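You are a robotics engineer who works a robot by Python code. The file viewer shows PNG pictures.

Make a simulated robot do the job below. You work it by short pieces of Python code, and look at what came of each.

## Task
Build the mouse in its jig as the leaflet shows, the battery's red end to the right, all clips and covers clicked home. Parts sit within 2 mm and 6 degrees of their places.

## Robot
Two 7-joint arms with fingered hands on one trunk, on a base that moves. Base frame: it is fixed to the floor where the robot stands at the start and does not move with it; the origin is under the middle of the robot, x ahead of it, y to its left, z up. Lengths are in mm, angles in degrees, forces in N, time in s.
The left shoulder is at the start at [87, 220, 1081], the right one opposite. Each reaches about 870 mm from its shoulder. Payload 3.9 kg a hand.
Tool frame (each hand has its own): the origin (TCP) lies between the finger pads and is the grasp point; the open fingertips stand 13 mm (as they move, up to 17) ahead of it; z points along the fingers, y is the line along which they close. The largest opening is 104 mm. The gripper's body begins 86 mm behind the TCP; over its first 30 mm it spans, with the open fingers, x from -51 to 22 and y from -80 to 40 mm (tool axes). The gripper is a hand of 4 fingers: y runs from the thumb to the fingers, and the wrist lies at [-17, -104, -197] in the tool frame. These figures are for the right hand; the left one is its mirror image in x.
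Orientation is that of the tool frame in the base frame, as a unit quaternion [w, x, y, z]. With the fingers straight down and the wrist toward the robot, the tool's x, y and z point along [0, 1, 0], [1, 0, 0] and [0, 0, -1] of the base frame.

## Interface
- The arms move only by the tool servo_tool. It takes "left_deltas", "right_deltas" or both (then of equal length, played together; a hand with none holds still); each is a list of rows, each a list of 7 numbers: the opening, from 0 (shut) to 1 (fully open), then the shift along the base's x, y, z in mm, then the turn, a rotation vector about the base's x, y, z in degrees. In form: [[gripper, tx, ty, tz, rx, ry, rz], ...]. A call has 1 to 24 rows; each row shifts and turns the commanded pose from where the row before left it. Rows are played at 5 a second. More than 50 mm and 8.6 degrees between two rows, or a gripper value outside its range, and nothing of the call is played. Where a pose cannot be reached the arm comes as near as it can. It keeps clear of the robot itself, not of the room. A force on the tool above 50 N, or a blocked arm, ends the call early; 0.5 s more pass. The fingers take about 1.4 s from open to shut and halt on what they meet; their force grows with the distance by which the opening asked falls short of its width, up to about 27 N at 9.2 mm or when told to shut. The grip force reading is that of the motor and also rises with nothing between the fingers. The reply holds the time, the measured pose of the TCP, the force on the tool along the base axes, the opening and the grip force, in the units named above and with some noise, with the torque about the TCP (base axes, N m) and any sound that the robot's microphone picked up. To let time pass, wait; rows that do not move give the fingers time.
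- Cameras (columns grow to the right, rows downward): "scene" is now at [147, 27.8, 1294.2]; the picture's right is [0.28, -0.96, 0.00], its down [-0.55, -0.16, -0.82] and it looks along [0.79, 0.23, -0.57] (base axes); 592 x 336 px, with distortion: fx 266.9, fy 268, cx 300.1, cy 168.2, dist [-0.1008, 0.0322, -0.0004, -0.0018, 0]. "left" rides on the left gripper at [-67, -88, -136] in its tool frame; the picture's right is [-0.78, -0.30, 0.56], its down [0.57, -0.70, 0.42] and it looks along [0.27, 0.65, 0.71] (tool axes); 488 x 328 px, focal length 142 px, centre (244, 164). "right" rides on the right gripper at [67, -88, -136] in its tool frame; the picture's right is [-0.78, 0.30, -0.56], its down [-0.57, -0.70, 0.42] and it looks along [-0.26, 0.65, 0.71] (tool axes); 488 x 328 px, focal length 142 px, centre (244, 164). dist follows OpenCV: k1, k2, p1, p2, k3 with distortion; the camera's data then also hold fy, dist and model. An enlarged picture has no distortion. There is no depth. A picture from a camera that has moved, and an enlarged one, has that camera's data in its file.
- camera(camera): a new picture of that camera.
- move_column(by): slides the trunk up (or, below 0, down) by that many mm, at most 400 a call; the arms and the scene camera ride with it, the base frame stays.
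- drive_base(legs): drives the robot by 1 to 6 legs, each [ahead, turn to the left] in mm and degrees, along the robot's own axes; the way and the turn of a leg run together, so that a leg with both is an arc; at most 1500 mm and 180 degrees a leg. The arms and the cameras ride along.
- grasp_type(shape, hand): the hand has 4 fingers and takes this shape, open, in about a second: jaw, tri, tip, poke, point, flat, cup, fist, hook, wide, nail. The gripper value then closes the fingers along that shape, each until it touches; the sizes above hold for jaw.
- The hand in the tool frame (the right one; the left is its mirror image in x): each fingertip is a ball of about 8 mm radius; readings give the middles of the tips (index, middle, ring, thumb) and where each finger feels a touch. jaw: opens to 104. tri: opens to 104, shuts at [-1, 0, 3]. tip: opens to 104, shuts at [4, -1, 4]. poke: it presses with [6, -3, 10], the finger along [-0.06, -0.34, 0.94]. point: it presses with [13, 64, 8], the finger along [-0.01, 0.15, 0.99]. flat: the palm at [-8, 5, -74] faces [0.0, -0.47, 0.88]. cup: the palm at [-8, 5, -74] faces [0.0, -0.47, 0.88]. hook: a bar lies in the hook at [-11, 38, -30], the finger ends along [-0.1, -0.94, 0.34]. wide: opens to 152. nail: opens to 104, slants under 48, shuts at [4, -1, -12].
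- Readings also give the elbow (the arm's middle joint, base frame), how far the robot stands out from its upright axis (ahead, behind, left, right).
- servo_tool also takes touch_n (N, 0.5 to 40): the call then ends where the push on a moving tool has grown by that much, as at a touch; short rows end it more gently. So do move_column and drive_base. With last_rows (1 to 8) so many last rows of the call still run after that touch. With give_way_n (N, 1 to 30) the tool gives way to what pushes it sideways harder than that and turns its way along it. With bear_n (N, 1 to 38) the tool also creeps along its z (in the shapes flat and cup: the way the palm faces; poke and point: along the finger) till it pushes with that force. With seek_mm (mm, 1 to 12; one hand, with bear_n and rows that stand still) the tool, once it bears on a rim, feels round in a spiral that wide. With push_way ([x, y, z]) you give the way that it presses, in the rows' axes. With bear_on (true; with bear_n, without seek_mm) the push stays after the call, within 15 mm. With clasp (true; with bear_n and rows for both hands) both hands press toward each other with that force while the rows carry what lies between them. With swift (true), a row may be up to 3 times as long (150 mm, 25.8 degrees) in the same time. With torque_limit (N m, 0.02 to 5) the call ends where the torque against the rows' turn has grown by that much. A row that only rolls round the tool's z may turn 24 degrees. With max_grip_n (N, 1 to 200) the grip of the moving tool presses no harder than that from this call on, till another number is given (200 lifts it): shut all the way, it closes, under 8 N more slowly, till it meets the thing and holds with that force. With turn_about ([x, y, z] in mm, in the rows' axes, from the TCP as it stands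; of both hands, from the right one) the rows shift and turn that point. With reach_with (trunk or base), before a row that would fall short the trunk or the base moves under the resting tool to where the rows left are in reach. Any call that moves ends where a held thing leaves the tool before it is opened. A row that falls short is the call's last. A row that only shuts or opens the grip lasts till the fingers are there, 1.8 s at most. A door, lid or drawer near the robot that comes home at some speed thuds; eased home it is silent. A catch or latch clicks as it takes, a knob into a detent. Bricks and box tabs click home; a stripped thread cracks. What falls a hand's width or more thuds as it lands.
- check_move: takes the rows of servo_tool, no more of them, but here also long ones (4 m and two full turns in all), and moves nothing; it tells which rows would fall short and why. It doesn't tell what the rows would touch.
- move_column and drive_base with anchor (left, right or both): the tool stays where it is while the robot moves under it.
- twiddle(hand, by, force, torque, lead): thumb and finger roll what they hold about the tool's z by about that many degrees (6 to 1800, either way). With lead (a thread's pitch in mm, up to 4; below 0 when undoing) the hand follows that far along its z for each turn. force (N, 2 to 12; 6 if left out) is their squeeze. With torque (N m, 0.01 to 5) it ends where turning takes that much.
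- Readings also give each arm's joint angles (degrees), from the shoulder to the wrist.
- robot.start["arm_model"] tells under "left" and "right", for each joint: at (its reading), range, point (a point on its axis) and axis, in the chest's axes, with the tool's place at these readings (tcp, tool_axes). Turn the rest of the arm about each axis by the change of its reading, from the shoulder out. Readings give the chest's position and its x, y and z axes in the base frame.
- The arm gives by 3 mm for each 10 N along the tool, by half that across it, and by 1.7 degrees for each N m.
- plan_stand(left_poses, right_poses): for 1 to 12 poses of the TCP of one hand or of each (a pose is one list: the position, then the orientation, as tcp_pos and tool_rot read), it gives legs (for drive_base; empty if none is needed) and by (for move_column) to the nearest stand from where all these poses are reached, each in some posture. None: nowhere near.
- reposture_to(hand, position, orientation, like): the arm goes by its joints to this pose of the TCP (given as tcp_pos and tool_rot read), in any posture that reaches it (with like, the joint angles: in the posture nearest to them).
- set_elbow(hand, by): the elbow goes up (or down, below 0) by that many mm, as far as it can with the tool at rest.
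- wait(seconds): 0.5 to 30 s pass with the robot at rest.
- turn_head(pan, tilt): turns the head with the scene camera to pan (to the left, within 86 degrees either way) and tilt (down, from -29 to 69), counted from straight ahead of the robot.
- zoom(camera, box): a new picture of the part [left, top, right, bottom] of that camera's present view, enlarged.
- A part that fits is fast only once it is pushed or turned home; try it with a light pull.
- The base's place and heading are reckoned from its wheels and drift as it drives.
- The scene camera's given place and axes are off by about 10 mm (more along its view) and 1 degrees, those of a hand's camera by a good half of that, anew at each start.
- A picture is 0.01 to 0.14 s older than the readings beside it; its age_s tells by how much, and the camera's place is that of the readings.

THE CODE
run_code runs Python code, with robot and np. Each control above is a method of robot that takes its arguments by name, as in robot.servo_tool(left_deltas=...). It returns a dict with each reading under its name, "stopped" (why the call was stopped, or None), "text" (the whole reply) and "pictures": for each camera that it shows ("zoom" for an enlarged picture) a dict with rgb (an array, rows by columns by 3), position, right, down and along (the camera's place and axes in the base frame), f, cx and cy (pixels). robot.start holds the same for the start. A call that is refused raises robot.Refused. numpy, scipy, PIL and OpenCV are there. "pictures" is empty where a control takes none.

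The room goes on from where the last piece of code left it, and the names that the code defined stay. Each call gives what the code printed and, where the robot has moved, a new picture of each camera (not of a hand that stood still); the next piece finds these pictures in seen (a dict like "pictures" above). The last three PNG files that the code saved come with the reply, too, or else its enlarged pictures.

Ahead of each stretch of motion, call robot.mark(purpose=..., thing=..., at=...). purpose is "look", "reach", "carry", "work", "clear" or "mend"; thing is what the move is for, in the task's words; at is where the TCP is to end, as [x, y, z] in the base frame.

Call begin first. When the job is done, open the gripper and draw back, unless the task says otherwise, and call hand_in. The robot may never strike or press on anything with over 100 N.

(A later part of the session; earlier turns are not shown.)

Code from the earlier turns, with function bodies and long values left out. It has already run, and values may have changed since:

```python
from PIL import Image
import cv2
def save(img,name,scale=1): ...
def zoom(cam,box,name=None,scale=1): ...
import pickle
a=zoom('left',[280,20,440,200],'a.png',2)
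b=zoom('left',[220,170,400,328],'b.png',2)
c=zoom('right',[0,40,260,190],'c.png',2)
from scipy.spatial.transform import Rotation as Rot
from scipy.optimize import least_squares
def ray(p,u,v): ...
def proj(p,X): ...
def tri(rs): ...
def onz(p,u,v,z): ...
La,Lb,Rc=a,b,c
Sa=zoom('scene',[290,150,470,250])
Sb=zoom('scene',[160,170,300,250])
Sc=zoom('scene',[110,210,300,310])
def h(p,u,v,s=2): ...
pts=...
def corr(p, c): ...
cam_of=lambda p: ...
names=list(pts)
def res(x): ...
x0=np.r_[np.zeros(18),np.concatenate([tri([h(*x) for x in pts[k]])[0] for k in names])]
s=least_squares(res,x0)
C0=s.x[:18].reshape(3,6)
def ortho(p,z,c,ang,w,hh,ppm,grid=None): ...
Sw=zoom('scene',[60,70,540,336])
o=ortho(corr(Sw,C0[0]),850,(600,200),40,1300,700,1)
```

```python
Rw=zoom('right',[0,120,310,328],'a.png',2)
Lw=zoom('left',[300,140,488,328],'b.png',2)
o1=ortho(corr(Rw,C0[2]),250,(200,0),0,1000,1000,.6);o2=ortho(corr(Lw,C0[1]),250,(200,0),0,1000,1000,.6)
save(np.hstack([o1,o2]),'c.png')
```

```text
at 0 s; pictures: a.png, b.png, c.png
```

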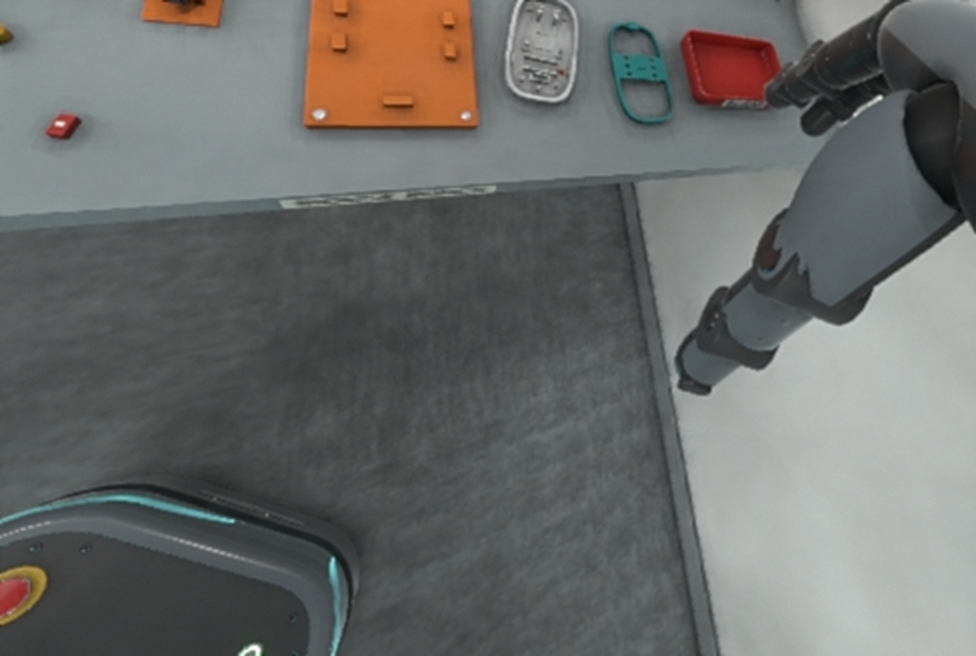

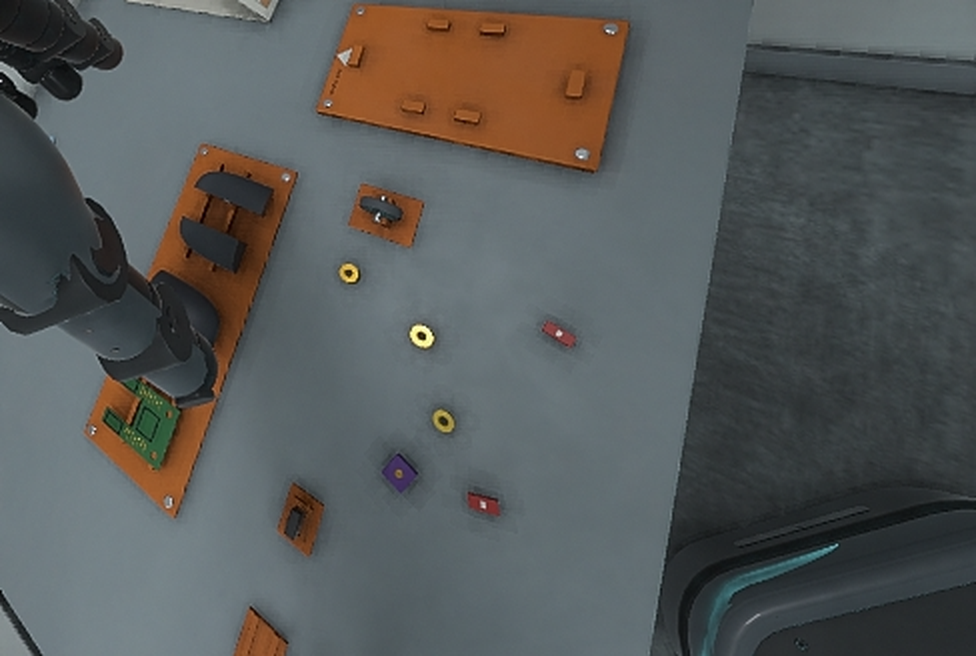

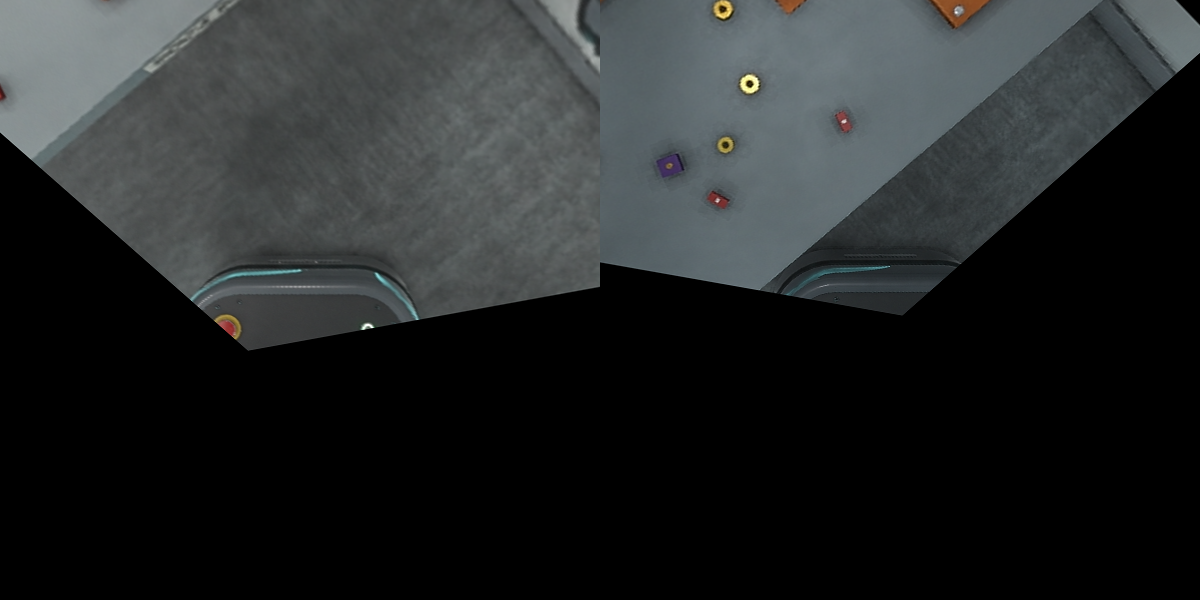

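```python
from PIL import ImageDraw
ANG=40.0
def NT(ang=None):
    a=np.radians(ANG if ang is None else ang);n=np.array([np.cos(a),np.sin(a),0]);return np.array([n[1],-n[0],0]),n
def B(t,n,z):
    T,N=NT();return T*t+N*n+np.array([0,0,z])
def toB(X):
    T,N=NT();X=np.asarray(X);return np.stack([X@T,X@N,X[...,2]],-1)
def grid(img,t0,n0,ppm,step=10):
    im=Image.fromarray(img);d=ImageDraw.Draw(im,'RGBA');H,W=img.shape[:2]
    for t in np.arange(np.ceil((t0-W/2/ppm)/step)*step,t0+W/2/ppm,step):
        u=W/2+(t-t0)*ppm;d.line([(u,0),(u,H)],fill=(255,255,0,70));d.text((u+2,2),'%g'%t,fill=(255,255,0,255))
    for n in np.arange(np.ceil((n0-H/2/ppm)/step)*step,n0+H/2/ppm,step):
        v=H/2-(n-n0)*ppm;d.line([(0,v),(W,v)],fill=(255,255,0,70));d.text((2,v+1),'%g'%n,fill=(255,255,0,255))
    return np.array(im)
def top(p,t,n,z,w,hh,ppm,step=10):
    o=ortho(p,z,B(t,n,z),ANG,w,hh,ppm)
    return grid(o,t,n,ppm,step) if step else o
zs=zoom('scene',[330,170,429,226]);zl=zoom('left',[312,100,394,155]);zr=zoom('right',[140,105,222,160])
save(np.hstack([top(corr(zs,C0[0]),453,550,841,90,140,5),top(corr(zl,C0[1]),453,550,841,90,140,5),top(corr(zr,C0[2]),453,550,841,90,140,5)]),'a.png')
save(top(corr(Sc,C0[0]),70,520,841,380,160,4),'b.png')
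save(top(corr(Sb,C0[0]),115,660,846,280,120,5),'c.png')
```

```text
at 0 s; pictures: a.png, b.png, c.png
```

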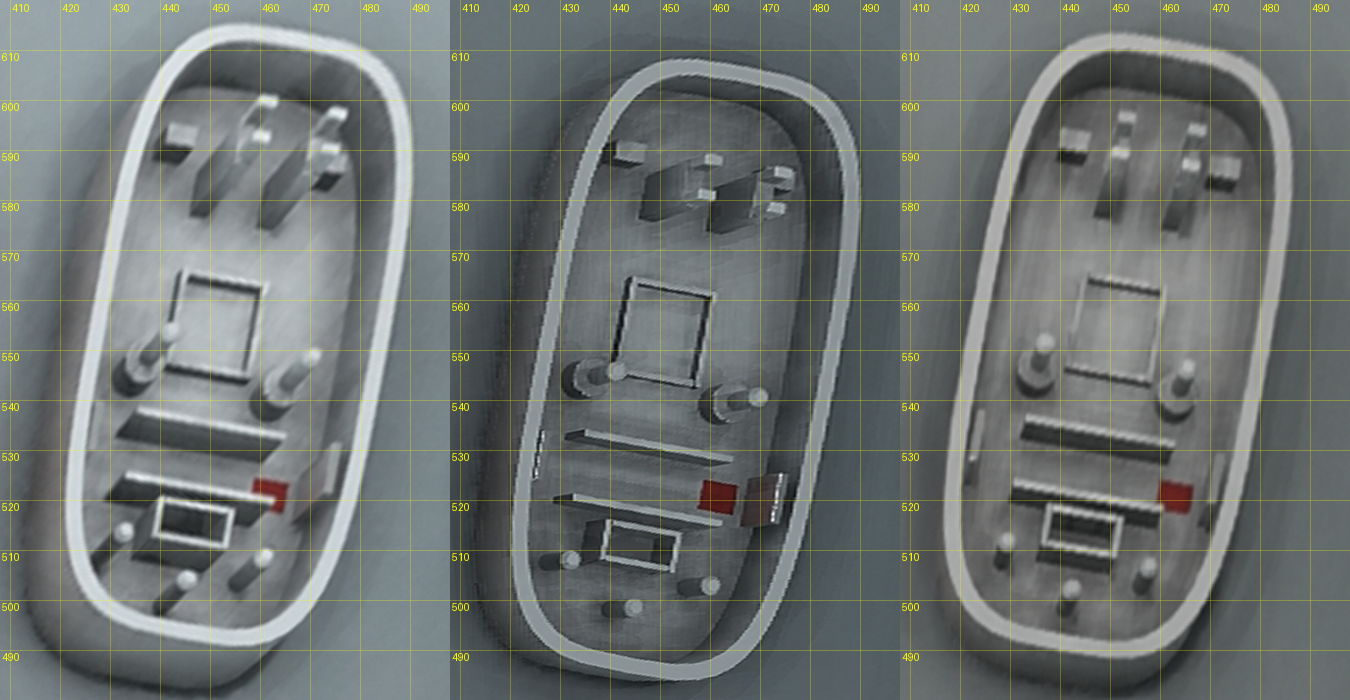

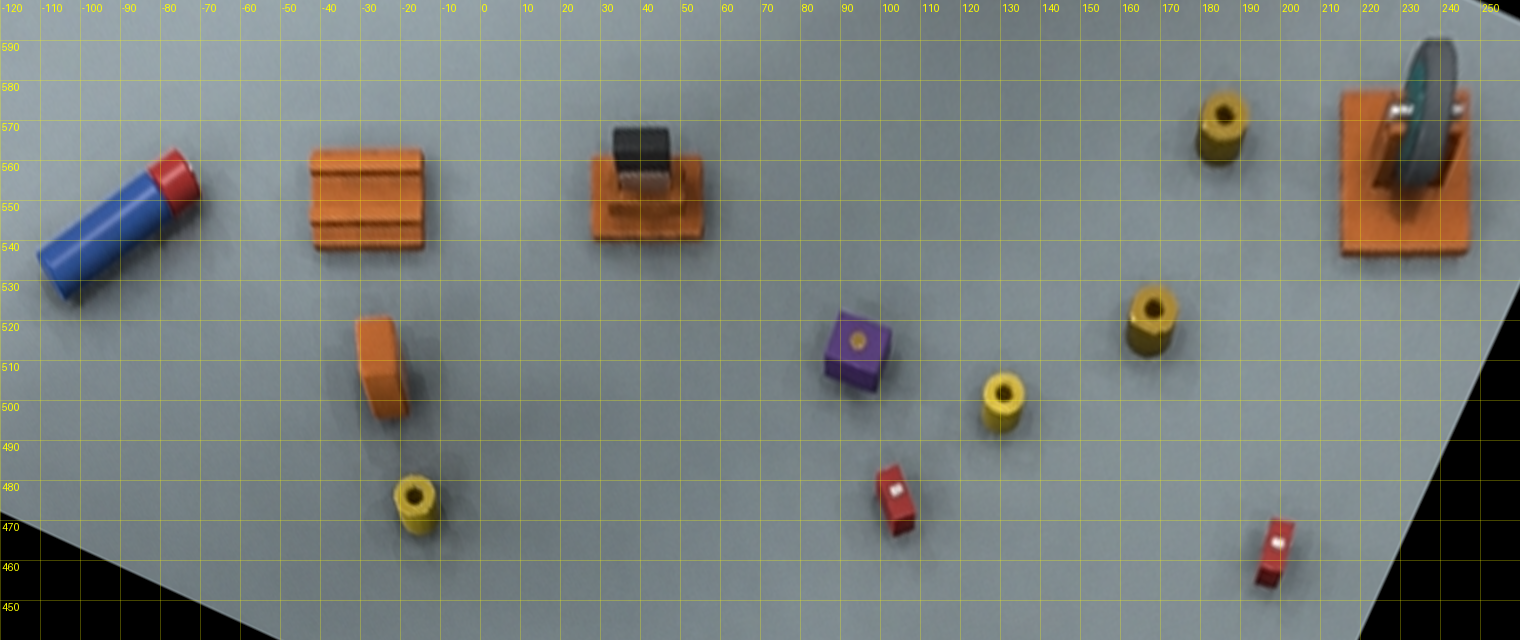

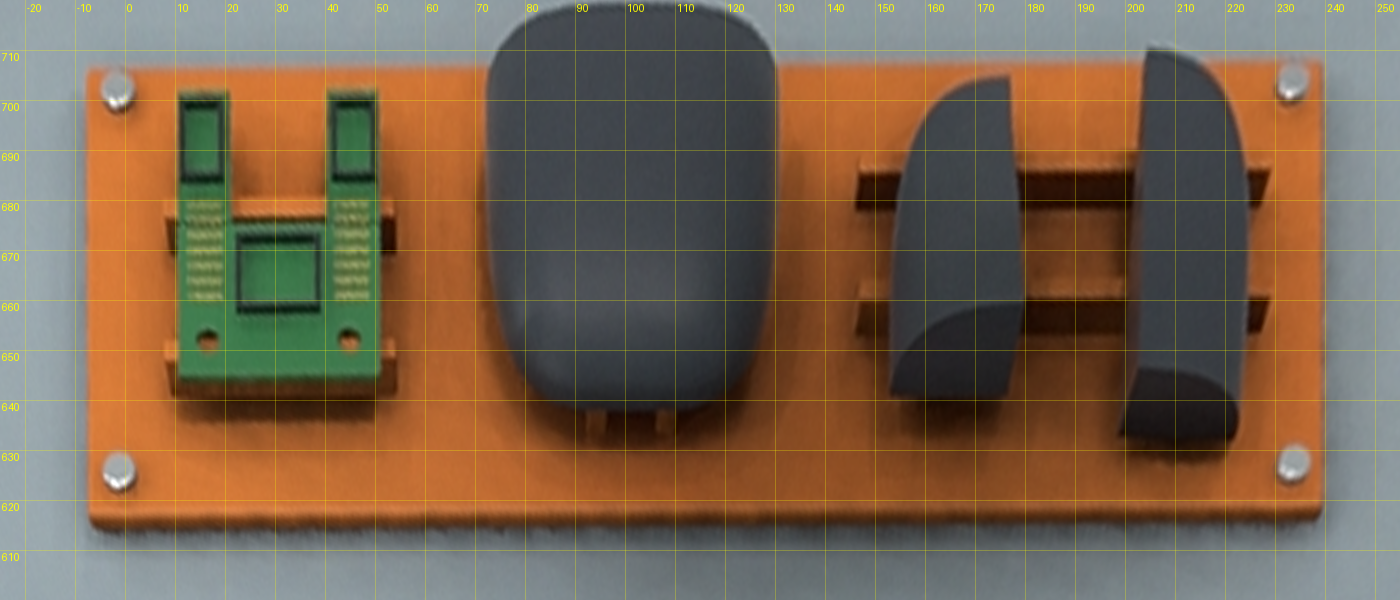

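```python
a=zoom('scene',[228,178,278,212],'a.png',2)
b=zoom('left',[252,182,312,226],'b.png',2)
c=zoom('right',[0,62,75,112],'c.png',2)
```

```text
at 0 s; pictures: a.png, b.png, c.png
```

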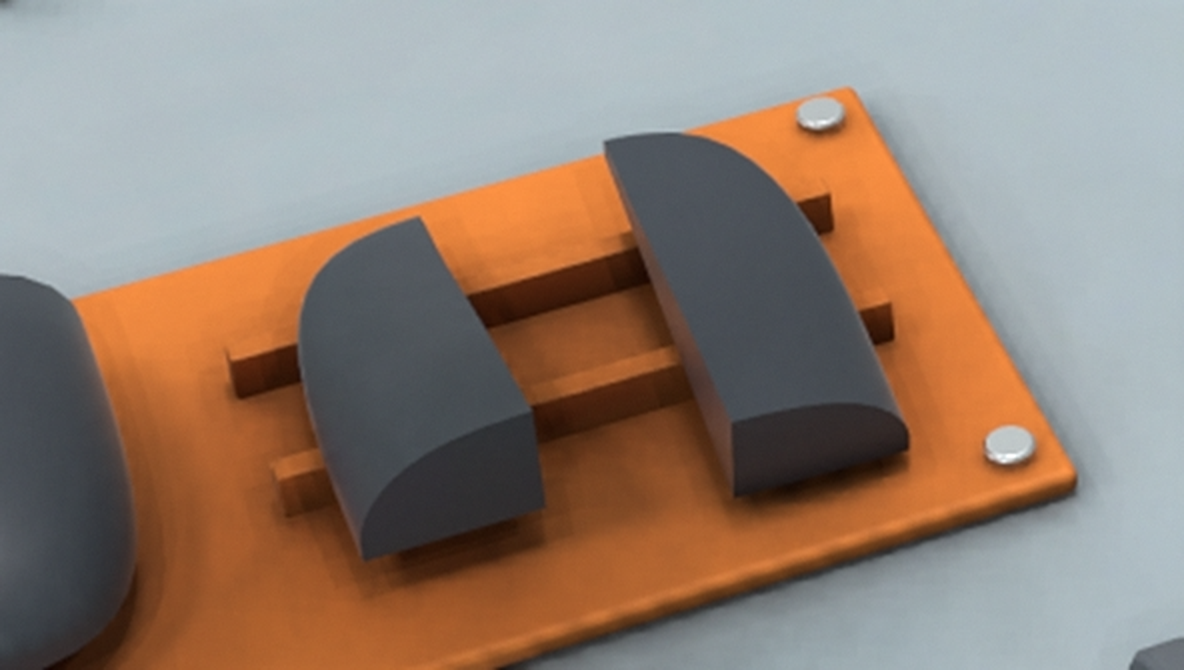

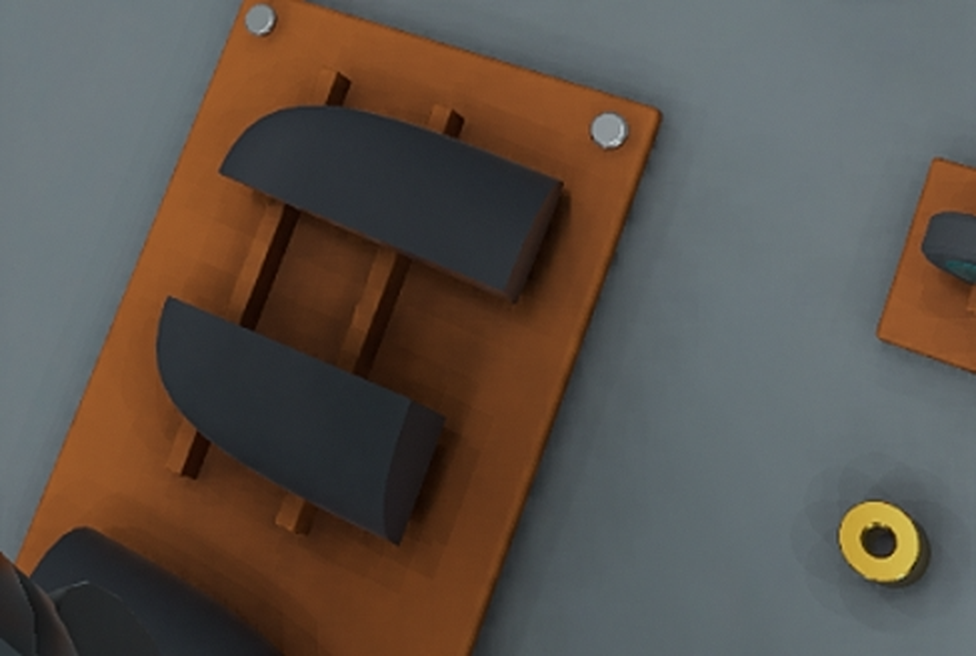

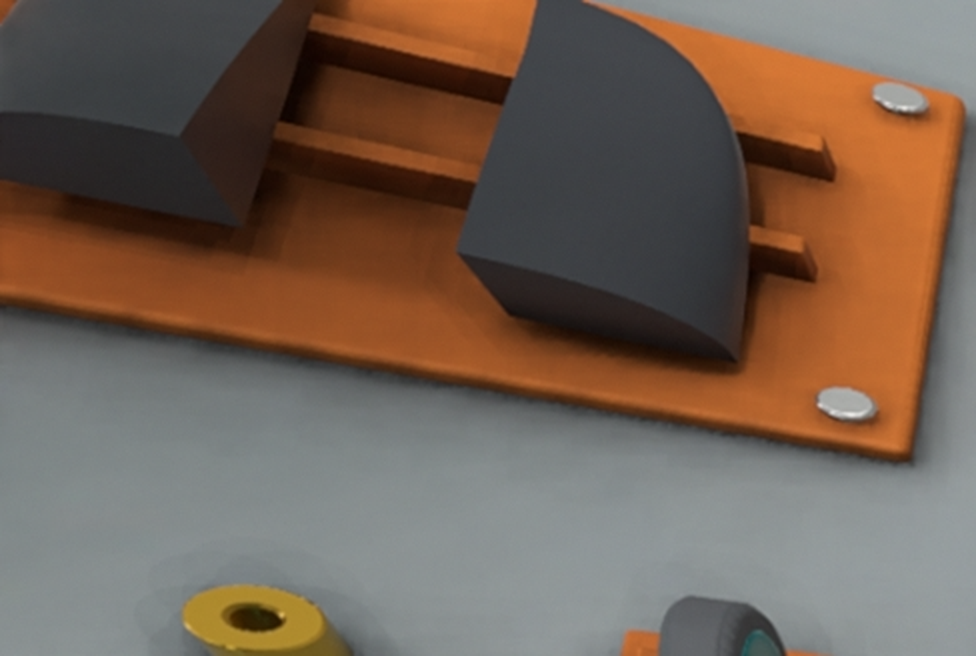

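```python
AM=robot.start['arm_model']
def fk(hand,q,allp=False):
    m=AM[hand];R=np.eye(3);p=np.zeros(3);P=[];A=[]
    for i in range(7):
        a=np.array(m['axis'][i]);a/=np.linalg.norm(a);c=np.array(m['point'][i])
        P.append(R@c+p);A.append(R@a)
        Ri=Rot.from_rotvec(a*np.radians(q[i]-m['at'][i])).as_matrix()
        p=p+R@(c-Ri@c);R=R@Ri
    T=R@np.array(m['tcp'])+p;RT=R@np.array(m['tool_axes']).T
    return (T,RT,np.array(P),np.array(A)) if allp else (T,RT)
def ik(hand,pos,Rm,q0,it=80):
    rg=np.array(AM[hand]['range']);q=np.array(q0,float);mid=rg.mean(1);hw=(rg[:,1]-rg[:,0])/2
    for k in range(it):
        T,RT,P,A=fk(hand,q,True)
        e=np.r_[(pos-T)/300,Rot.from_matrix(Rm@RT.T).as_rotvec()]
        J=np.vstack([np.cross(A,T-P).T/300,A.T])
        Ji=J.T@np.linalg.inv(J@J.T+1e-3*np.eye(6))
        g=-((q-mid)/hw)**5*0.15*(k<it-15)
        dq=Ji@e+(np.eye(7)-Ji@J)@g
        dq*=min(1,0.3/ (np.abs(dq).max()+1e-9))
        q=np.clip(q+np.degrees(dq),rg[:,0]+2,rg[:,1]-2)
    T,RT,P,A=fk(hand,q,True)
    return q,np.linalg.norm(pos-T),np.degrees(Rot.from_matrix(Rm@RT.T).magnitude()),np.minimum(q-rg[:,0],rg[:,1]-q).min(),P[3]
def Ryaw(yaw):
    # fingers down, tool y at 'yaw' degrees left of base x
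    y=np.array([np.cos(np.radians(yaw)),np.sin(np.radians(yaw)),0]);z=np.array([0,0,-1.]);return np.stack([np.cross(y,z),y,z],1)
print(fk('left',AM['left']['at']))
# yaw given relative to +n (0: fingers away, -90: fingers to the right)
posesL={'lens':(188,905,-45),'jigT':(342,550,-90),'jigN':(342,520,0),'jig45':(342,520,-45),'pcb':(30,660,-90),'yel':(-17,470,-90),'yel45':(-17,470,-45),'sw1':(104,472,-75),'sw2':(198,460,-100),'wheel':(231,557,-90),'w3':(135,795,-60),'dongT':(41,551,-90),'dongN':(41,551,0),'bat':(-90,542,38),'dpi':(-24,502,-88)}
posesR={'shell':(446,545,80),'jigT':(342,545,90),'frame':(540,520,90),'jigN':(342,520,0),'bat':(-90,542,38),'park':(440,540,90)}
def test(t,n,hd,cz):
    c=B(t,n,cz);Rc_=Rot.from_euler('z',ANG+hd,degrees=True).as_matrix();out=[]
    for hand,ps in (('left',posesL),('right',posesR)):
        s=''
        for k,(a,b,y) in ps.items():
            q,e,er,m,el=ik(hand,Rc_.T@(B(a,b,845)-c),Rc_.T@Ryaw(ANG+y),AM[hand]['at'])
            elb=toB(Rc_@el+c)
            s+=f' {k}:{"X%.0f/%.0f"%(e,er) if e>2 or er>1 else "%.0f(e%.0f)"%(m,elb[2])}'
        print(hand,s)
for st in [(200,130,-15,1071),(200,130,-15,1170),(200,130,0,1170),(240,130,0,1120),(150,130,-20,1170),(100,120,-40,1170)]:
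    print(st);test(*st)
```

```text
(array([557. , 238.9,  10.7]), array([[-3.e-04,  1.e+00,  1.e-04],
       [ 1.e+00,  3.e-04, -1.e-04],
       [-1.e-04,  1.e-04, -1.e+00]]))
(200, 130, -15, 1071)
left  lens:54(e1005) jigT:15(e977) jigN:9(e1146) jig45:4(e989) pcb:26(e1007) yel:X53/9 yel45:X224/37 sw1:X187/27 sw2:X96/15 wheel:5(e972) w3:42(e996) dongT:4(e1003) dongN:X125/19 bat:X60/11 dpi:X19/3
right  shell:X47/70 jigT:X45/66 frame:X61/91 jigN:11(e1140) bat:12(e1150) park:X53/78
(200, 130, -15, 1170)
left  lens:62(e1064) jigT:21(e1021) jigN:11(e1059) jig45:14(e995) pcb:30(e1067) yel:X22/3 yel45:X121/17 sw1:X111/14 sw2:X43/6 wheel:11(e1029) w3:48(e1053) dongT:8(e1073) dongN:X61/7 bat:X24/3 dpi:4(e1039)
right  shell:X54/80 jigT:X51/75 frame:X69/101 jigN:15(e1181) bat:4(e1184) park:X60/88
(200, 130, 0, 1170)
left  lens:X12/0 jigT:34(e1033) jigN:18(e1080) jig45:24(e1012) pcb:41(e1056) yel:5(e1085) yel45:X80/10 sw1:X34/5 sw2:6(e1009) wheel:23(e1029) w3:58(e1054) dongT:16(e1057) dongN:2(e1000) bat:2(e1036) dpi:10(e1079)
right  shell:X53/79 jigT:X49/72 frame:X68/100 jigN:4(e1155) bat:22(e1209) park:X58/86
(240, 130, 0, 1120)
left  lens:36(e1066) jigT:25(e1006) jigN:17(e1103) jig45:13(e992) pcb:39(e1032) yel:5(e1055) yel45:X88/12 sw1:X70/10 sw2:X17/3 wheel:16(e1004) w3:53(e1024) dongT:15(e1035) dongN:X46/6 bat:X32/4 dpi:11(e1053)
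right  shell:X46/67 jigT:X42/61 frame:X60/89 jigN:3(e1156) bat:18(e1175) park:X51/75
(150, 130, -20, 1170)
left  lens:63(e1062) jigT:24(e1023) jigN:12(e1088) jig45:18(e1006) pcb:26(e1067) yel:X62/9 yel45:X181/24 sw1:X140/17 sw2:X37/5 wheel:11(e1026) w3:45(e1054) dongT:4(e1068) dongN:X51/7 bat:X31/4 dpi:X25/4
right  shell:X60/88 jigT:X57/84 frame:X76/112 jigN:18(e1169) bat:9(e1198) park:X66/97
(100, 120, -40, 1170)
left  lens:61(e1065) jigT:17(e1030) jigN:9(e1091) jig45:12(e1010) pcb:18(e1020) yel:X110/18 yel45:X167/20 sw1:X204/26 sw2:X96/12 wheel:5(e1055) w3:35(e1082) dongT:X33/5 dongN:X82/11 bat:X76/10 dpi:X71/11
right  shell:X79/124 jigT:X73/109 frame:X171/128 jigN:38(e1206) bat:X50/4 park:X114/126
at 0 s; pictures: none, as the robot has not moved
```

```python
def best(hand,pos,Rm,seeds):
    b=None
    for q0 in seeds:
        r=ik(hand,pos,Rm,q0,50)
        sc=r[3] if (r[1]<2 and r[2]<1) else -(r[1]+3*r[2])
        if b is None or sc>b[0]: b=(sc,)+r
    return b
seedL=[AM['left']['at'],[20,40,0,100,40,-70,30]]
def test(t,n,hd,cz,pr=True):
    c=B(t,n,cz);Rc_=Rot.from_euler('z',ANG+hd,degrees=True).as_matrix();out=[]
    for hand,ps in (('left',posesL),('right',posesR)):
        s=''
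        for k,(a,b,y) in ps.items():
            r=best(hand,Rc_.T@(B(a,b,845)-c),Rc_.T@Ryaw(ANG+y),seedL)
            elb=toB(Rc_@r[5]+c)
            s+=f' {k}:{r[0]:.0f}'+(f'(t{elb[0]:.0f})' if hand=='right' else '')
        print(hand,s)
posesL.pop('yel45',None)
for st in [(220,80,-10,1150),(220,80,-10,1230),(220,130,-10,1260),(250,100,0,1200),(250,60,-15,1200),(200,50,-20,1200),(280,100,-10,1200)]:
    print(st);test(*st)
```

```text
(220, 80, -10, 1150)
left  lens:-16 jigT:31 jigN:16 jig45:20 pcb:40 yel:9 sw1:-39 sw2:5 wheel:22 w3:55 dongT:20 dongN:3 bat:7 dpi:15
right  shell:31(t685) jigT:32(t648) frame:35(t715) jigN:14(t576) bat:7(t323) park:34(t684)
(220, 80, -10, 1230)
left  lens:-49 jigT:39 jigN:23 jig45:30 pcb:45 yel:16 sw1:7 sw2:13 wheel:30 w3:62 dongT:27 dongN:13 bat:17 dpi:21
right  shell:38(t664) jigT:40(t628) frame:39(t700) jigN:24(t554) bat:-18(t312) park:40(t677)
(220, 130, -10, 1260)
left  lens:35 jigT:34 jigN:27 jig45:29 pcb:43 yel:12 sw1:4 sw2:10 wheel:24 w3:62 dongT:21 dongN:12 bat:15 dpi:17
right  shell:31(t668) jigT:32(t637) frame:37(t694) jigN:22(t545) bat:-8(t321) park:33(t670)
(250, 100, 0, 1200)
left  lens:-57 jigT:37 jigN:20 jig45:26 pcb:40 yel:17 sw1:6 sw2:12 wheel:29 w3:57 dongT:27 dongN:11 bat:16 dpi:22
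right  shell:22(t707) jigT:24(t671) frame:28(t732) jigN:14(t573) bat:11(t329) park:24(t708)
(250, 60, -15, 1200)
left  lens:-32 jigT:31 jigN:20 jig45:21 pcb:40 yel:17 sw1:5 sw2:9 wheel:25 w3:58 dongT:27 dongN:9 bat:14 dpi:23
right  shell:43(t696) jigT:46(t650) frame:38(t720) jigN:29(t577) bat:-103(t350) park:43(t689)
(200, 50, -20, 1200)
left  lens:-29 jigT:34 jigN:18 jig45:25 pcb:44 yel:13 sw1:3 sw2:9 wheel:26 w3:60 dongT:24 dongN:9 bat:12 dpi:18
right  shell:44(t643) jigT:45(t604) frame:33(t664) jigN:31(t550) bat:-146(t328) park:39(t637)
(280, 100, -10, 1200)
left  lens:28 jigT:25 jigN:21 jig45:16 pcb:40 yel:16 sw1:2 sw2:4 wheel:20 w3:57 dongT:24 dongN:6 bat:12 dpi:21
right  shell:28(t721) jigT:33(t676) frame:31(t754) jigN:23(t585) bat:-158(t359) park:31(t721)
at 0 s; pictures: none, as the robot has not moved
```

```python
a=zoom('scene',[205,90,285,152],'a.png',2)
b=zoom('scene',[455,115,545,200],'b.png',2)
zs=zoom('scene',[285,180,384,245]);zl=zoom('left',[295,135,392,195]);zr=zoom('right',[85,100,170,165])
save(np.hstack([top(corr(zs,C0[0]),342,545,845,110,180,4),top(corr(zl,C0[1]),342,545,845,110,180,4),top(corr(zr,C0[2]),342,545,845,110,180,4)]),'c.png')
```

```text
at 0 s; pictures: a.png, b.png, c.png
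```

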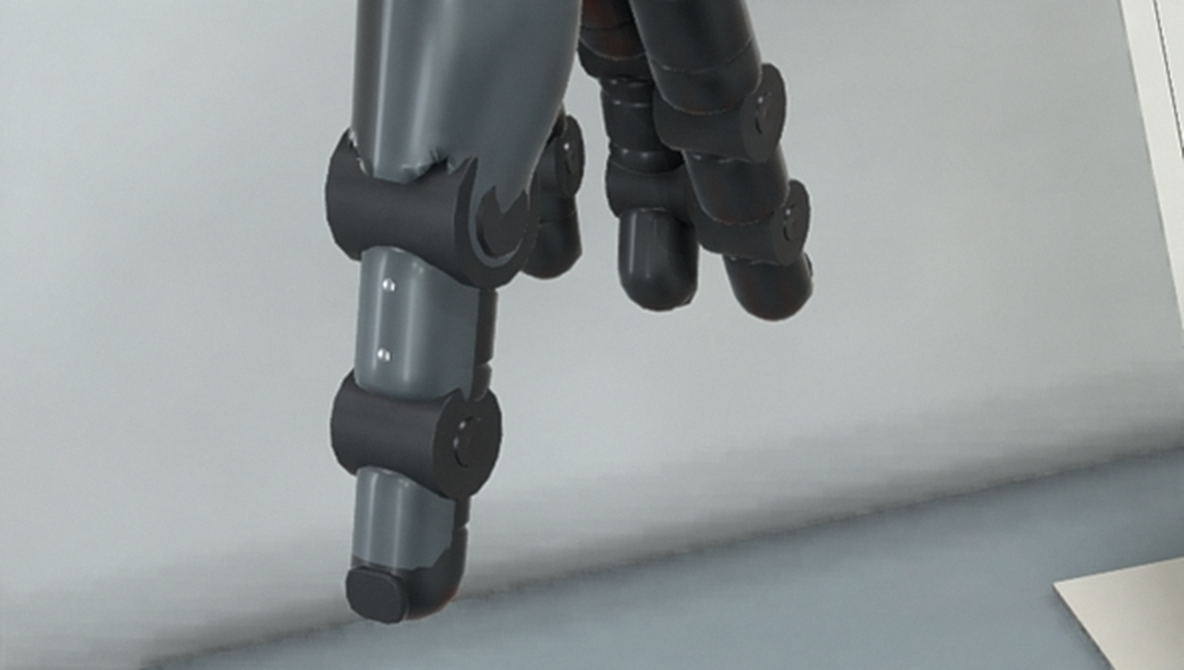

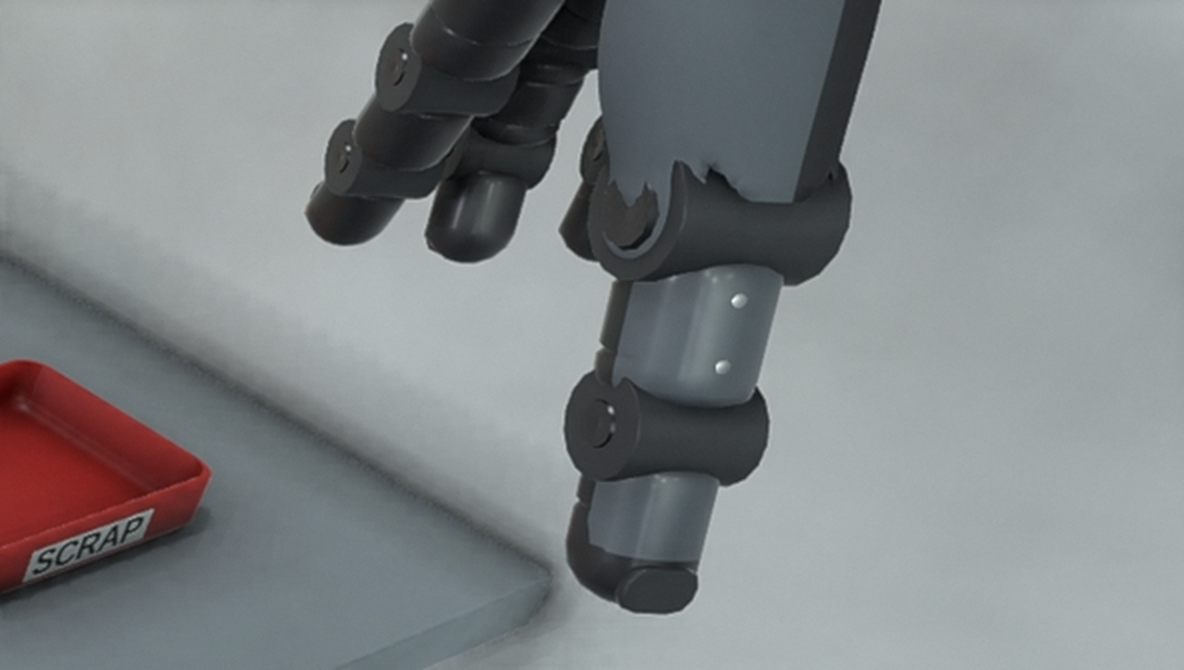

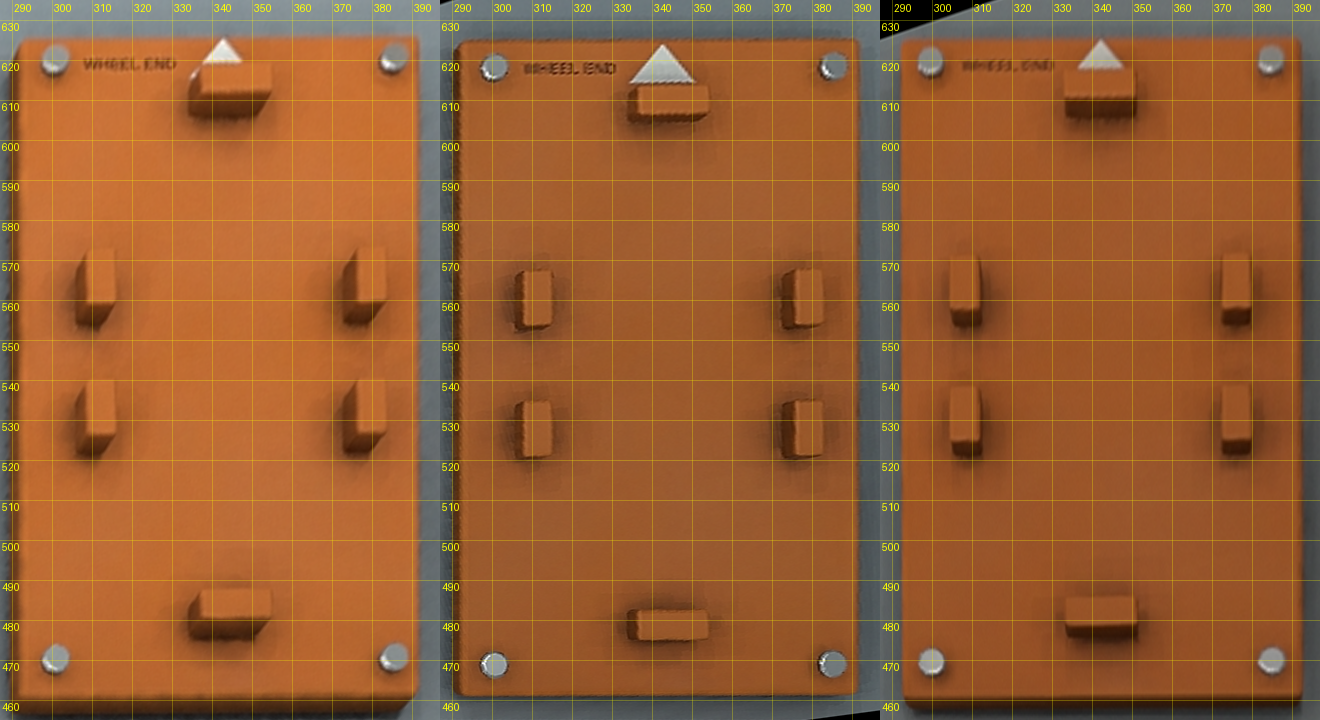

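```python
zs=zoom('scene',[190,130,289,186]);c=corr(zs,C0[0])
save(top(c,175,860,842,140,220,5),'a.png')
Sf=zoom('scene',[300,100,592,336]);Sf=corr(Sf,C0[0])
save(np.hstack([top(Sf,700,550,839,400,500,1.5,50),top(corr(Rw,C0[2]),700,300,0,400,500,1.5,50)]),'b.png')
```

```text
at 0 s; pictures: a.png, b.png
```

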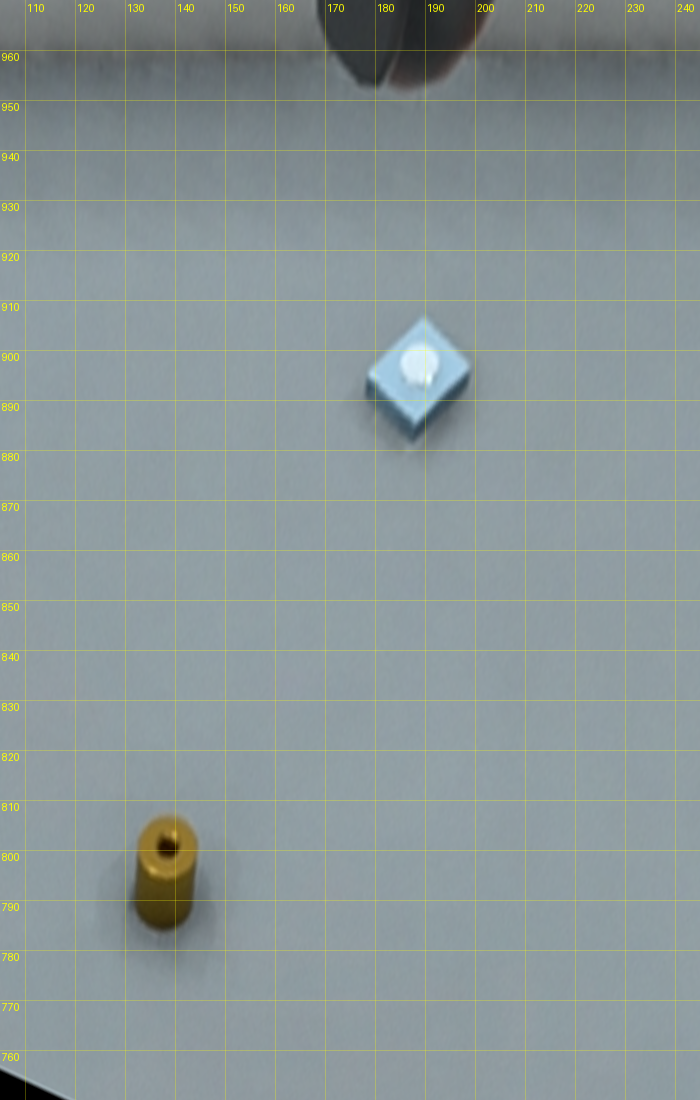

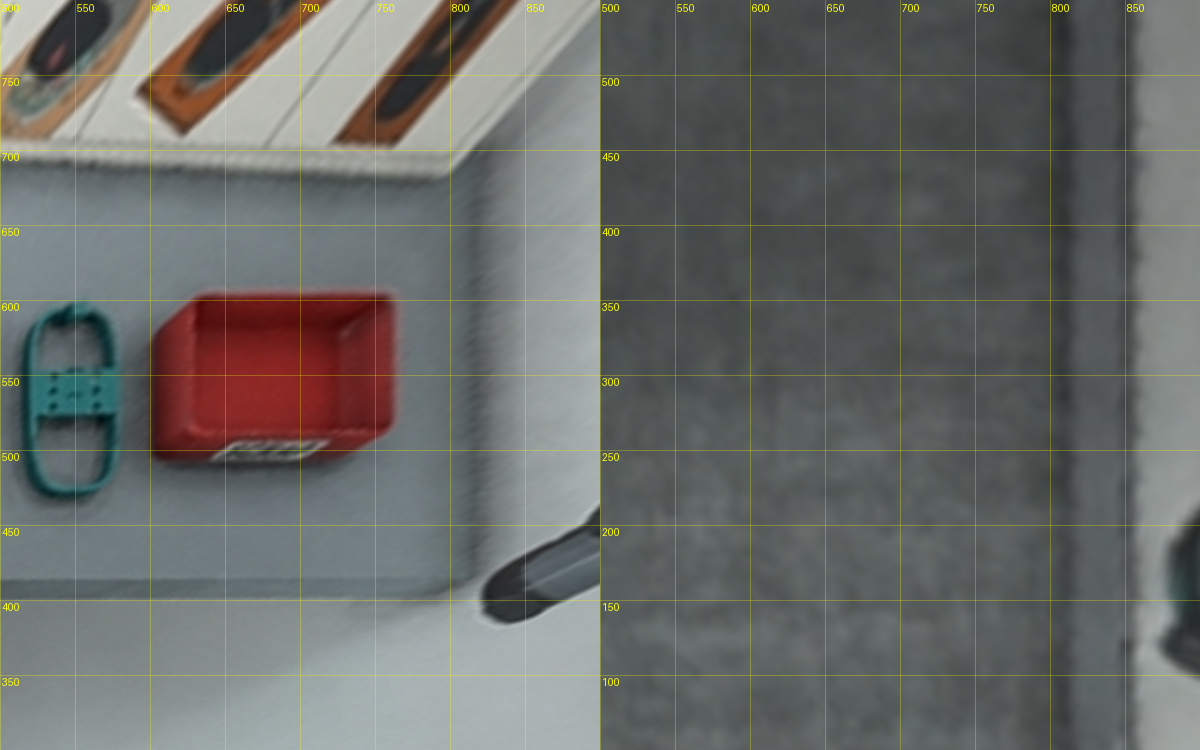

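```python
cams0=[corr(Sa,C0[0]),corr(La,C0[1]),corr(Rc,C0[2])]
def tri_o(px,t0=453,n0=550,z=841,W=450,H=700,ppm=5):
    rs=[]
    for i,q in enumerate(px):
        if q is None: continue
        X=B(t0+(q[0]-i*W-W/2)/ppm,n0-(q[1]-H/2)/ppm,z);o=cams0[i]['position'];d=X-o;rs.append((o,d/np.linalg.norm(d)))
    X,e=tri(rs);return toB(X),max(e)
F={'pinL':[(171,330),(616,371),(1045,342)],'pinR':[(314,355),(758,397),(1187,368)],'wL':[(124,532),(571,559),(1006,540)],'wM':[(187,579),(633,607),(1071,588)],'wR':[(264,556),(710,585),(1148,566)],
'fLr':[(261,136),(706,194),(1119,153)],'fLf':[(268,101),(713,159),(1126,117)],'fRr':[(330,148),(776,207),(1190,165)],'fRf':[(337,113),(783,172),(1197,130)],'supL':[(181,132),(630,150),(1074,136)],
'pkFL':[(184,270),(631,277),(1088,275)],'pkFR':[(268,283),(715,293),(1166,289)],'pkNR':[(252,376),(699,386),(1151,382)],
'dFL':[(159,495),(605,519),(1044,504)],'dFR':[(235,508),(681,533),(1124,517)],'dNR':[(228,548),(674,572),(1118,557)],'dNL':[(152,535),(599,559),(1041,544)],
'r1L':[(138,410),(585,431),(1025,417)],'r1R':[(285,436),(733,459),(1174,443)],'r2L':[(126,475),(573,496),(1013,483)],'r2R':[(274,501),(721,523),(1162,509)],
'nose':[(305,41),(750,73),(1175,48)],'tail':[(185,632),(633,663),(1060,644)]}
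G={k:tri_o(v) for k,v in F.items()}
ax=((G['fLr'][0]+G['fRr'][0])/2-G['wM'][0])[:2];ax/=np.linalg.norm(ax);print(np.degrees(np.arctan2(ax[0],ax[1])))
mid=(G['pinL'][0]+G['pinR'][0])/2
for k,(X,e) in G.items():
    d=X[:2]-mid[:2];print(k,X.round(1),'local %.1f %.1f  e %.2f'%(d@[ax[1],-ax[0]],d@ax,e))
```

```text
10.384546774345136
pinL [434.4 544.3 851. ] local -14.1 0.0  e 0.53
pinR [462.  539.2 851.2] local 14.1 -0.0  e 0.58
wL [427.7 507.8 847.7] local -14.1 -37.1  e 0.26
wM [440.3 498.5 847.5] local -0.0 -44.0  e 0.49
wR [455.4 502.9 847.6] local 14.0 -37.0  e 0.51
fLr [447.7 577.2 856.1] local -6.9 34.8  e 0.39
fLf [449.  584.  856.2] local -6.8 41.6  e 0.37
fRr [461.2 574.9 856.1] local 6.9 34.9  e 0.54
fRf [462.6 581.6 856.1] local 7.0 41.7  e 0.55
supL [441.4 589.3 845. ] local -15.3 45.5  e 0.55
pkFL [444.9 565.2 840.9] local -7.4 22.4  e 0.76
pkFR [460.4 561.4 842.3] local 8.5 21.5  e 0.57
pkNR [457.4 543.  842.2] local 8.8 2.8  e 0.62
dFL [435.3 515.8 846.6] local -8.0 -27.9  e 0.37
dFR [450.8 513.3 846.2] local 7.7 -27.5  e 0.66
dNR [449.7 505.7 845.9] local 8.0 -35.2  e 0.67
dNL [434.6 508.2 846.1] local -7.4 -35.5  e 0.60
r1L [431.7 533.2 846. ] local -14.7 -11.4  e 0.30
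r1R [460.8 527.9 846.2] local 14.9 -11.4  e 0.51
r2L [429.4 520.4 845.9] local -14.7 -24.4  e 0.34
r2R [458.7 515.1 846. ] local 15.1 -24.3  e 0.41
nose [460.5 602.  850.6] local 1.2 61.4  e 0.36
tail [438.4 487.  849.2] local 0.2 -55.7  e 0.33
at 0 s; pictures: none, as the robot has not moved
```

```python
Sl=zoom('scene',[285,50,430,180]);Ll=corr(robot.start['pictures']['left'],C0[1]);Sl=corr(Sl,C0[0])
print(toB(tri([ray(Sl,122,55),ray(Ll,200,89)])[0]), toB(tri([ray(Sl,171,319),ray(Ll,285,146)])[0]))
posesL={'lens':(189,895,-44),'jigT':(342,550,-90),'jigN':(342,520,0),'pcb':(30,665,-90),'yel':(-17,470,-90),'yelb':(-17,470,-120),'sw1':(104,472,-75),'sw2':(198,460,-100),'yel2':(130,497,-90),'w3':(135,790,-60),'dongT':(41,551,-90),'dongN':(41,551,0),'bat':(-90,542,38),'dpi':(-24,502,-88),'frame':(540,530,-90)}
posesR={}
for st in [(200,112,-12,1200),(200,112,-5,1200),(200,100,-8,1170),(200,130,0,1200),(200,112,-12,1240),(230,112,-8,1200)]:
    print(st);test(*st)
```

```text
[ 375.79705113  844.81045057 1102.24287883] [368.60745649 696.33394401 842.62501745]
(200, 112, -12, 1200)
left  lens:49 jigT:30 jigN:17 pcb:40 yel:6 yelb:12 sw1:-49 sw2:4 yel2:5 w3:57 dongT:16 dongN:4 bat:7 dpi:11 frame:32
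right 
(200, 112, -5, 1200)
left  lens:19 jigT:37 jigN:17 pcb:45 yel:8 yelb:15 sw1:-8 sw2:9 yel2:9 w3:61 dongT:20 dongN:8 bat:11 dpi:14 frame:22
right 
(200, 100, -8, 1170)
left  lens:32 jigT:33 jigN:15 pcb:43 yel:6 yelb:14 sw1:-42 sw2:6 yel2:6 w3:58 dongT:18 dongN:4 bat:7 dpi:12 frame:27
right 
(200, 130, 0, 1200)
left  lens:-5 jigT:38 jigN:18 pcb:45 yel:8 yelb:15 sw1:-6 sw2:10 yel2:10 w3:59 dongT:19 dongN:9 bat:11 dpi:13 frame:16
right 
(200, 112, -12, 1240)
left  lens:39 jigT:35 jigN:23 pcb:44 yel:10 yelb:16 sw1:3 sw2:9 yel2:10 w3:62 dongT:20 dongN:10 bat:13 dpi:15 frame:29
right 
(230, 112, -8, 1200)
left  lens:41 jigT:30 jigN:18 pcb:43 yel:10 yelb:16 sw1:-26 sw2:5 yel2:7 w3:60 dongT:19 dongN:6 bat:9 dpi:15 frame:32
right
at 0 s; pictures: 037_zoom.png
```

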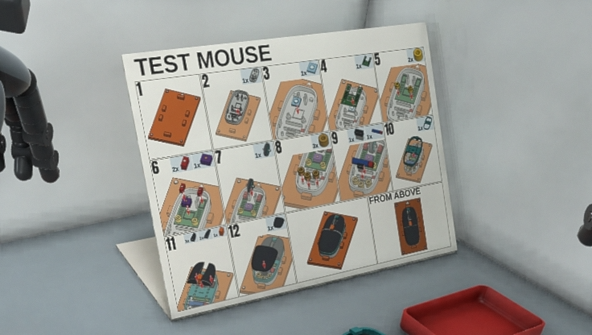

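```python
CAL={'scene':C0[0].copy(),'left':C0[1].copy(),'right':C0[2].copy()}
def projd(p,X):
    X=np.asarray(X,float)-p['position'];z=X@p['along'];x=(X@p['right'])/z;y=(X@p['down'])/z
    if 'dist' in p:
        k1,k2,p1,p2,k3=p['dist'];r2=x*x+y*y;s=1+k1*r2+k2*r2*r2
        x,y=x*s+2*p1*x*y+p2*(r2+2*x*x),y*s+p1*(r2+2*y*y)+2*p2*x*y
    return np.stack([p['cx']+p['f']*x,p['cy']+p.get('fy',p['f'])*y],-1)
def cam_now(cam):
    return list(robot.camera(camera=cam)['pictures'].values())[0]
def shot(cam,X,rad,full=None,avg=1):
    p=full or cam_now(cam);pc=corr(p,CAL[cam]);H,W=p['rgb'].shape[:2]
    P=np.asarray(X,float)+np.array([[rad,0,0],[-rad,0,0],[0,rad,0],[0,-rad,0],[0,0,rad*.6],[0,0,-rad*.6]])
    uv=projd(pc,P);c=(uv.max(0)+uv.min(0))/2;hw=(uv.max(0)-uv.min(0))/2
    s=min(max(hw[0]/(W/2),hw[1]/(H/2),1/6.),1);hw=np.array([W/2,H/2])*s
    c=np.clip(c,hw,np.array([W,H])-hw)
    box=[max(c[0]-hw[0],0),max(c[1]-hw[1],0),min(c[0]+hw[0],W),min(c[1]+hw[1],H)]
    zs=[zoom(cam,box) for i in range(avg)];z=dict(zs[0])
    if avg>1:
        z['rgb']=np.mean([q['rgb'] for q in zs],0).round().astype(np.uint8)
        for k in ('position','right','down','along'): z[k]=np.mean([q[k] for q in zs],0)
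    z['cam']=cam;return z
def cc(z): return corr(z,CAL[z['cam']])
START={}
spots={'jig':(342,545,845,85),'shell':(450,545,845,65),'frame':(545,530,845,65),'btn':(190,665,855,50),'cover':(100,670,860,50),'pcb':(30,665,850,50),'wheel':(220,555,850,45),'dong':(10,530,845,60),'mid':(145,495,843,60),'bat':(-70,520,843,60)}
for cam in ('scene','left','right'):
    f=cam_now(cam)
    for k,(t,n,z,r) in spots.items():
        pc=corr(f,CAL[cam]);uv=projd(pc,B(t,n,z));H,W=f['rgb'].shape[:2]
        if (B(t,n,z)-pc['position'])@pc['along']>0 and 0<uv[0]<W and 0<uv[1]<H: START[cam,k]=shot(cam,B(t,n,z),r,f)
print(len(START))
a=zoom('left',[312,100,394,155]);b=zoom('left',[312,100,394,155]);print(np.abs(a['rgb'].astype(int)-b['rgb']).mean(),a['position']-b['position'])
pickle.dump(START,open('start.pkl','wb'))
def brief(r,hand='left'):
    print('t',r['t'],'stop',r['stopped'],'tcp',toB(np.array(r[hand+'_tcp_pos'])).round(1),'F',r[hand+'_force'],'w',r[hand+'_width'],'g',r[hand+'_grasp_force'])
robot.mark(purpose='reach',thing='the mouse bench',at=[620,440,1190])
r=robot.move_column(by=110);brief(r)
r=robot.drive_base(legs=[[0,-40],[233,36],[0,37]]);print(r['text'])
```

```text
24
1.3588481274157005 [0. 0. 0.]
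t 2.0 stop None tcp [ 174.5  579.8 1191.8] F [1.1, -0.5, -0.2] w 103.9 g 0.1
t: 8.2
left_tcp_pos: [559.5, 411.9, 1191.5]
left_tool_rot: [0.0, 0.49, 0.871, 0.001]
left_force: [0.3, -0.3, -0.1]
left_moment: [-0.02, 0.01, 0.02]
left_width: 103.9
left_grasp_force: 0.0
left_shape: jaw
left_fingertips: [[-12.0, 59.3, 2.9], [11.1, 60.1, 4.0], [35.2, 60.0, -0.1], [0.2, -59.6, 1.2]]
left_joint angles: [55.5, 70.4, -20.0, 120.1, 70.3, -99.1, 50.5]
left_elbow: [185.0, 443.6, 1180.6]
right_tcp_pos: [741.9, 52.1, 1207.7]
right_tool_rot: [0.0, 0.49, 0.871, -0.001]
right_force: [-0.2, 0.1, -0.6]
right_moment: [0.0, -0.01, 0.0]
right_width: 103.5
right_grasp_force: 0.0
right_shape: jaw
right_fingertips: [[12.2, 59.6, 3.5], [-11.1, 60.1, 4.0], [-35.3, 59.9, -0.5], [0.3, -60.6, 0.9]]
right_joint angles: [72.0, 69.2, -28.7, 104.6, -106.3, 100.0, -136.1]
right_elbow: [669.0, -314.5, 1227.7]
trunk travel left (down, up): [-637.0, 303.0]
robot x, y, heading: [206.4, -85.7, 31.5]
stands out: [635.0, 243.0, 537.0, 516.0]
chest position: [205.9, -82.7, 1184.3]
chest axes: [[0.8552, 0.5183, -0.0001], [-0.5183, 0.8552, -0.0004], [-0.0001, 0.0004, 1.0]]
head pan, tilt: [16.0, 34.6]
at 8 s; pictures: scene, right, left, 064_zoom.png, 065_zoom.png, 066_zoom.png
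```

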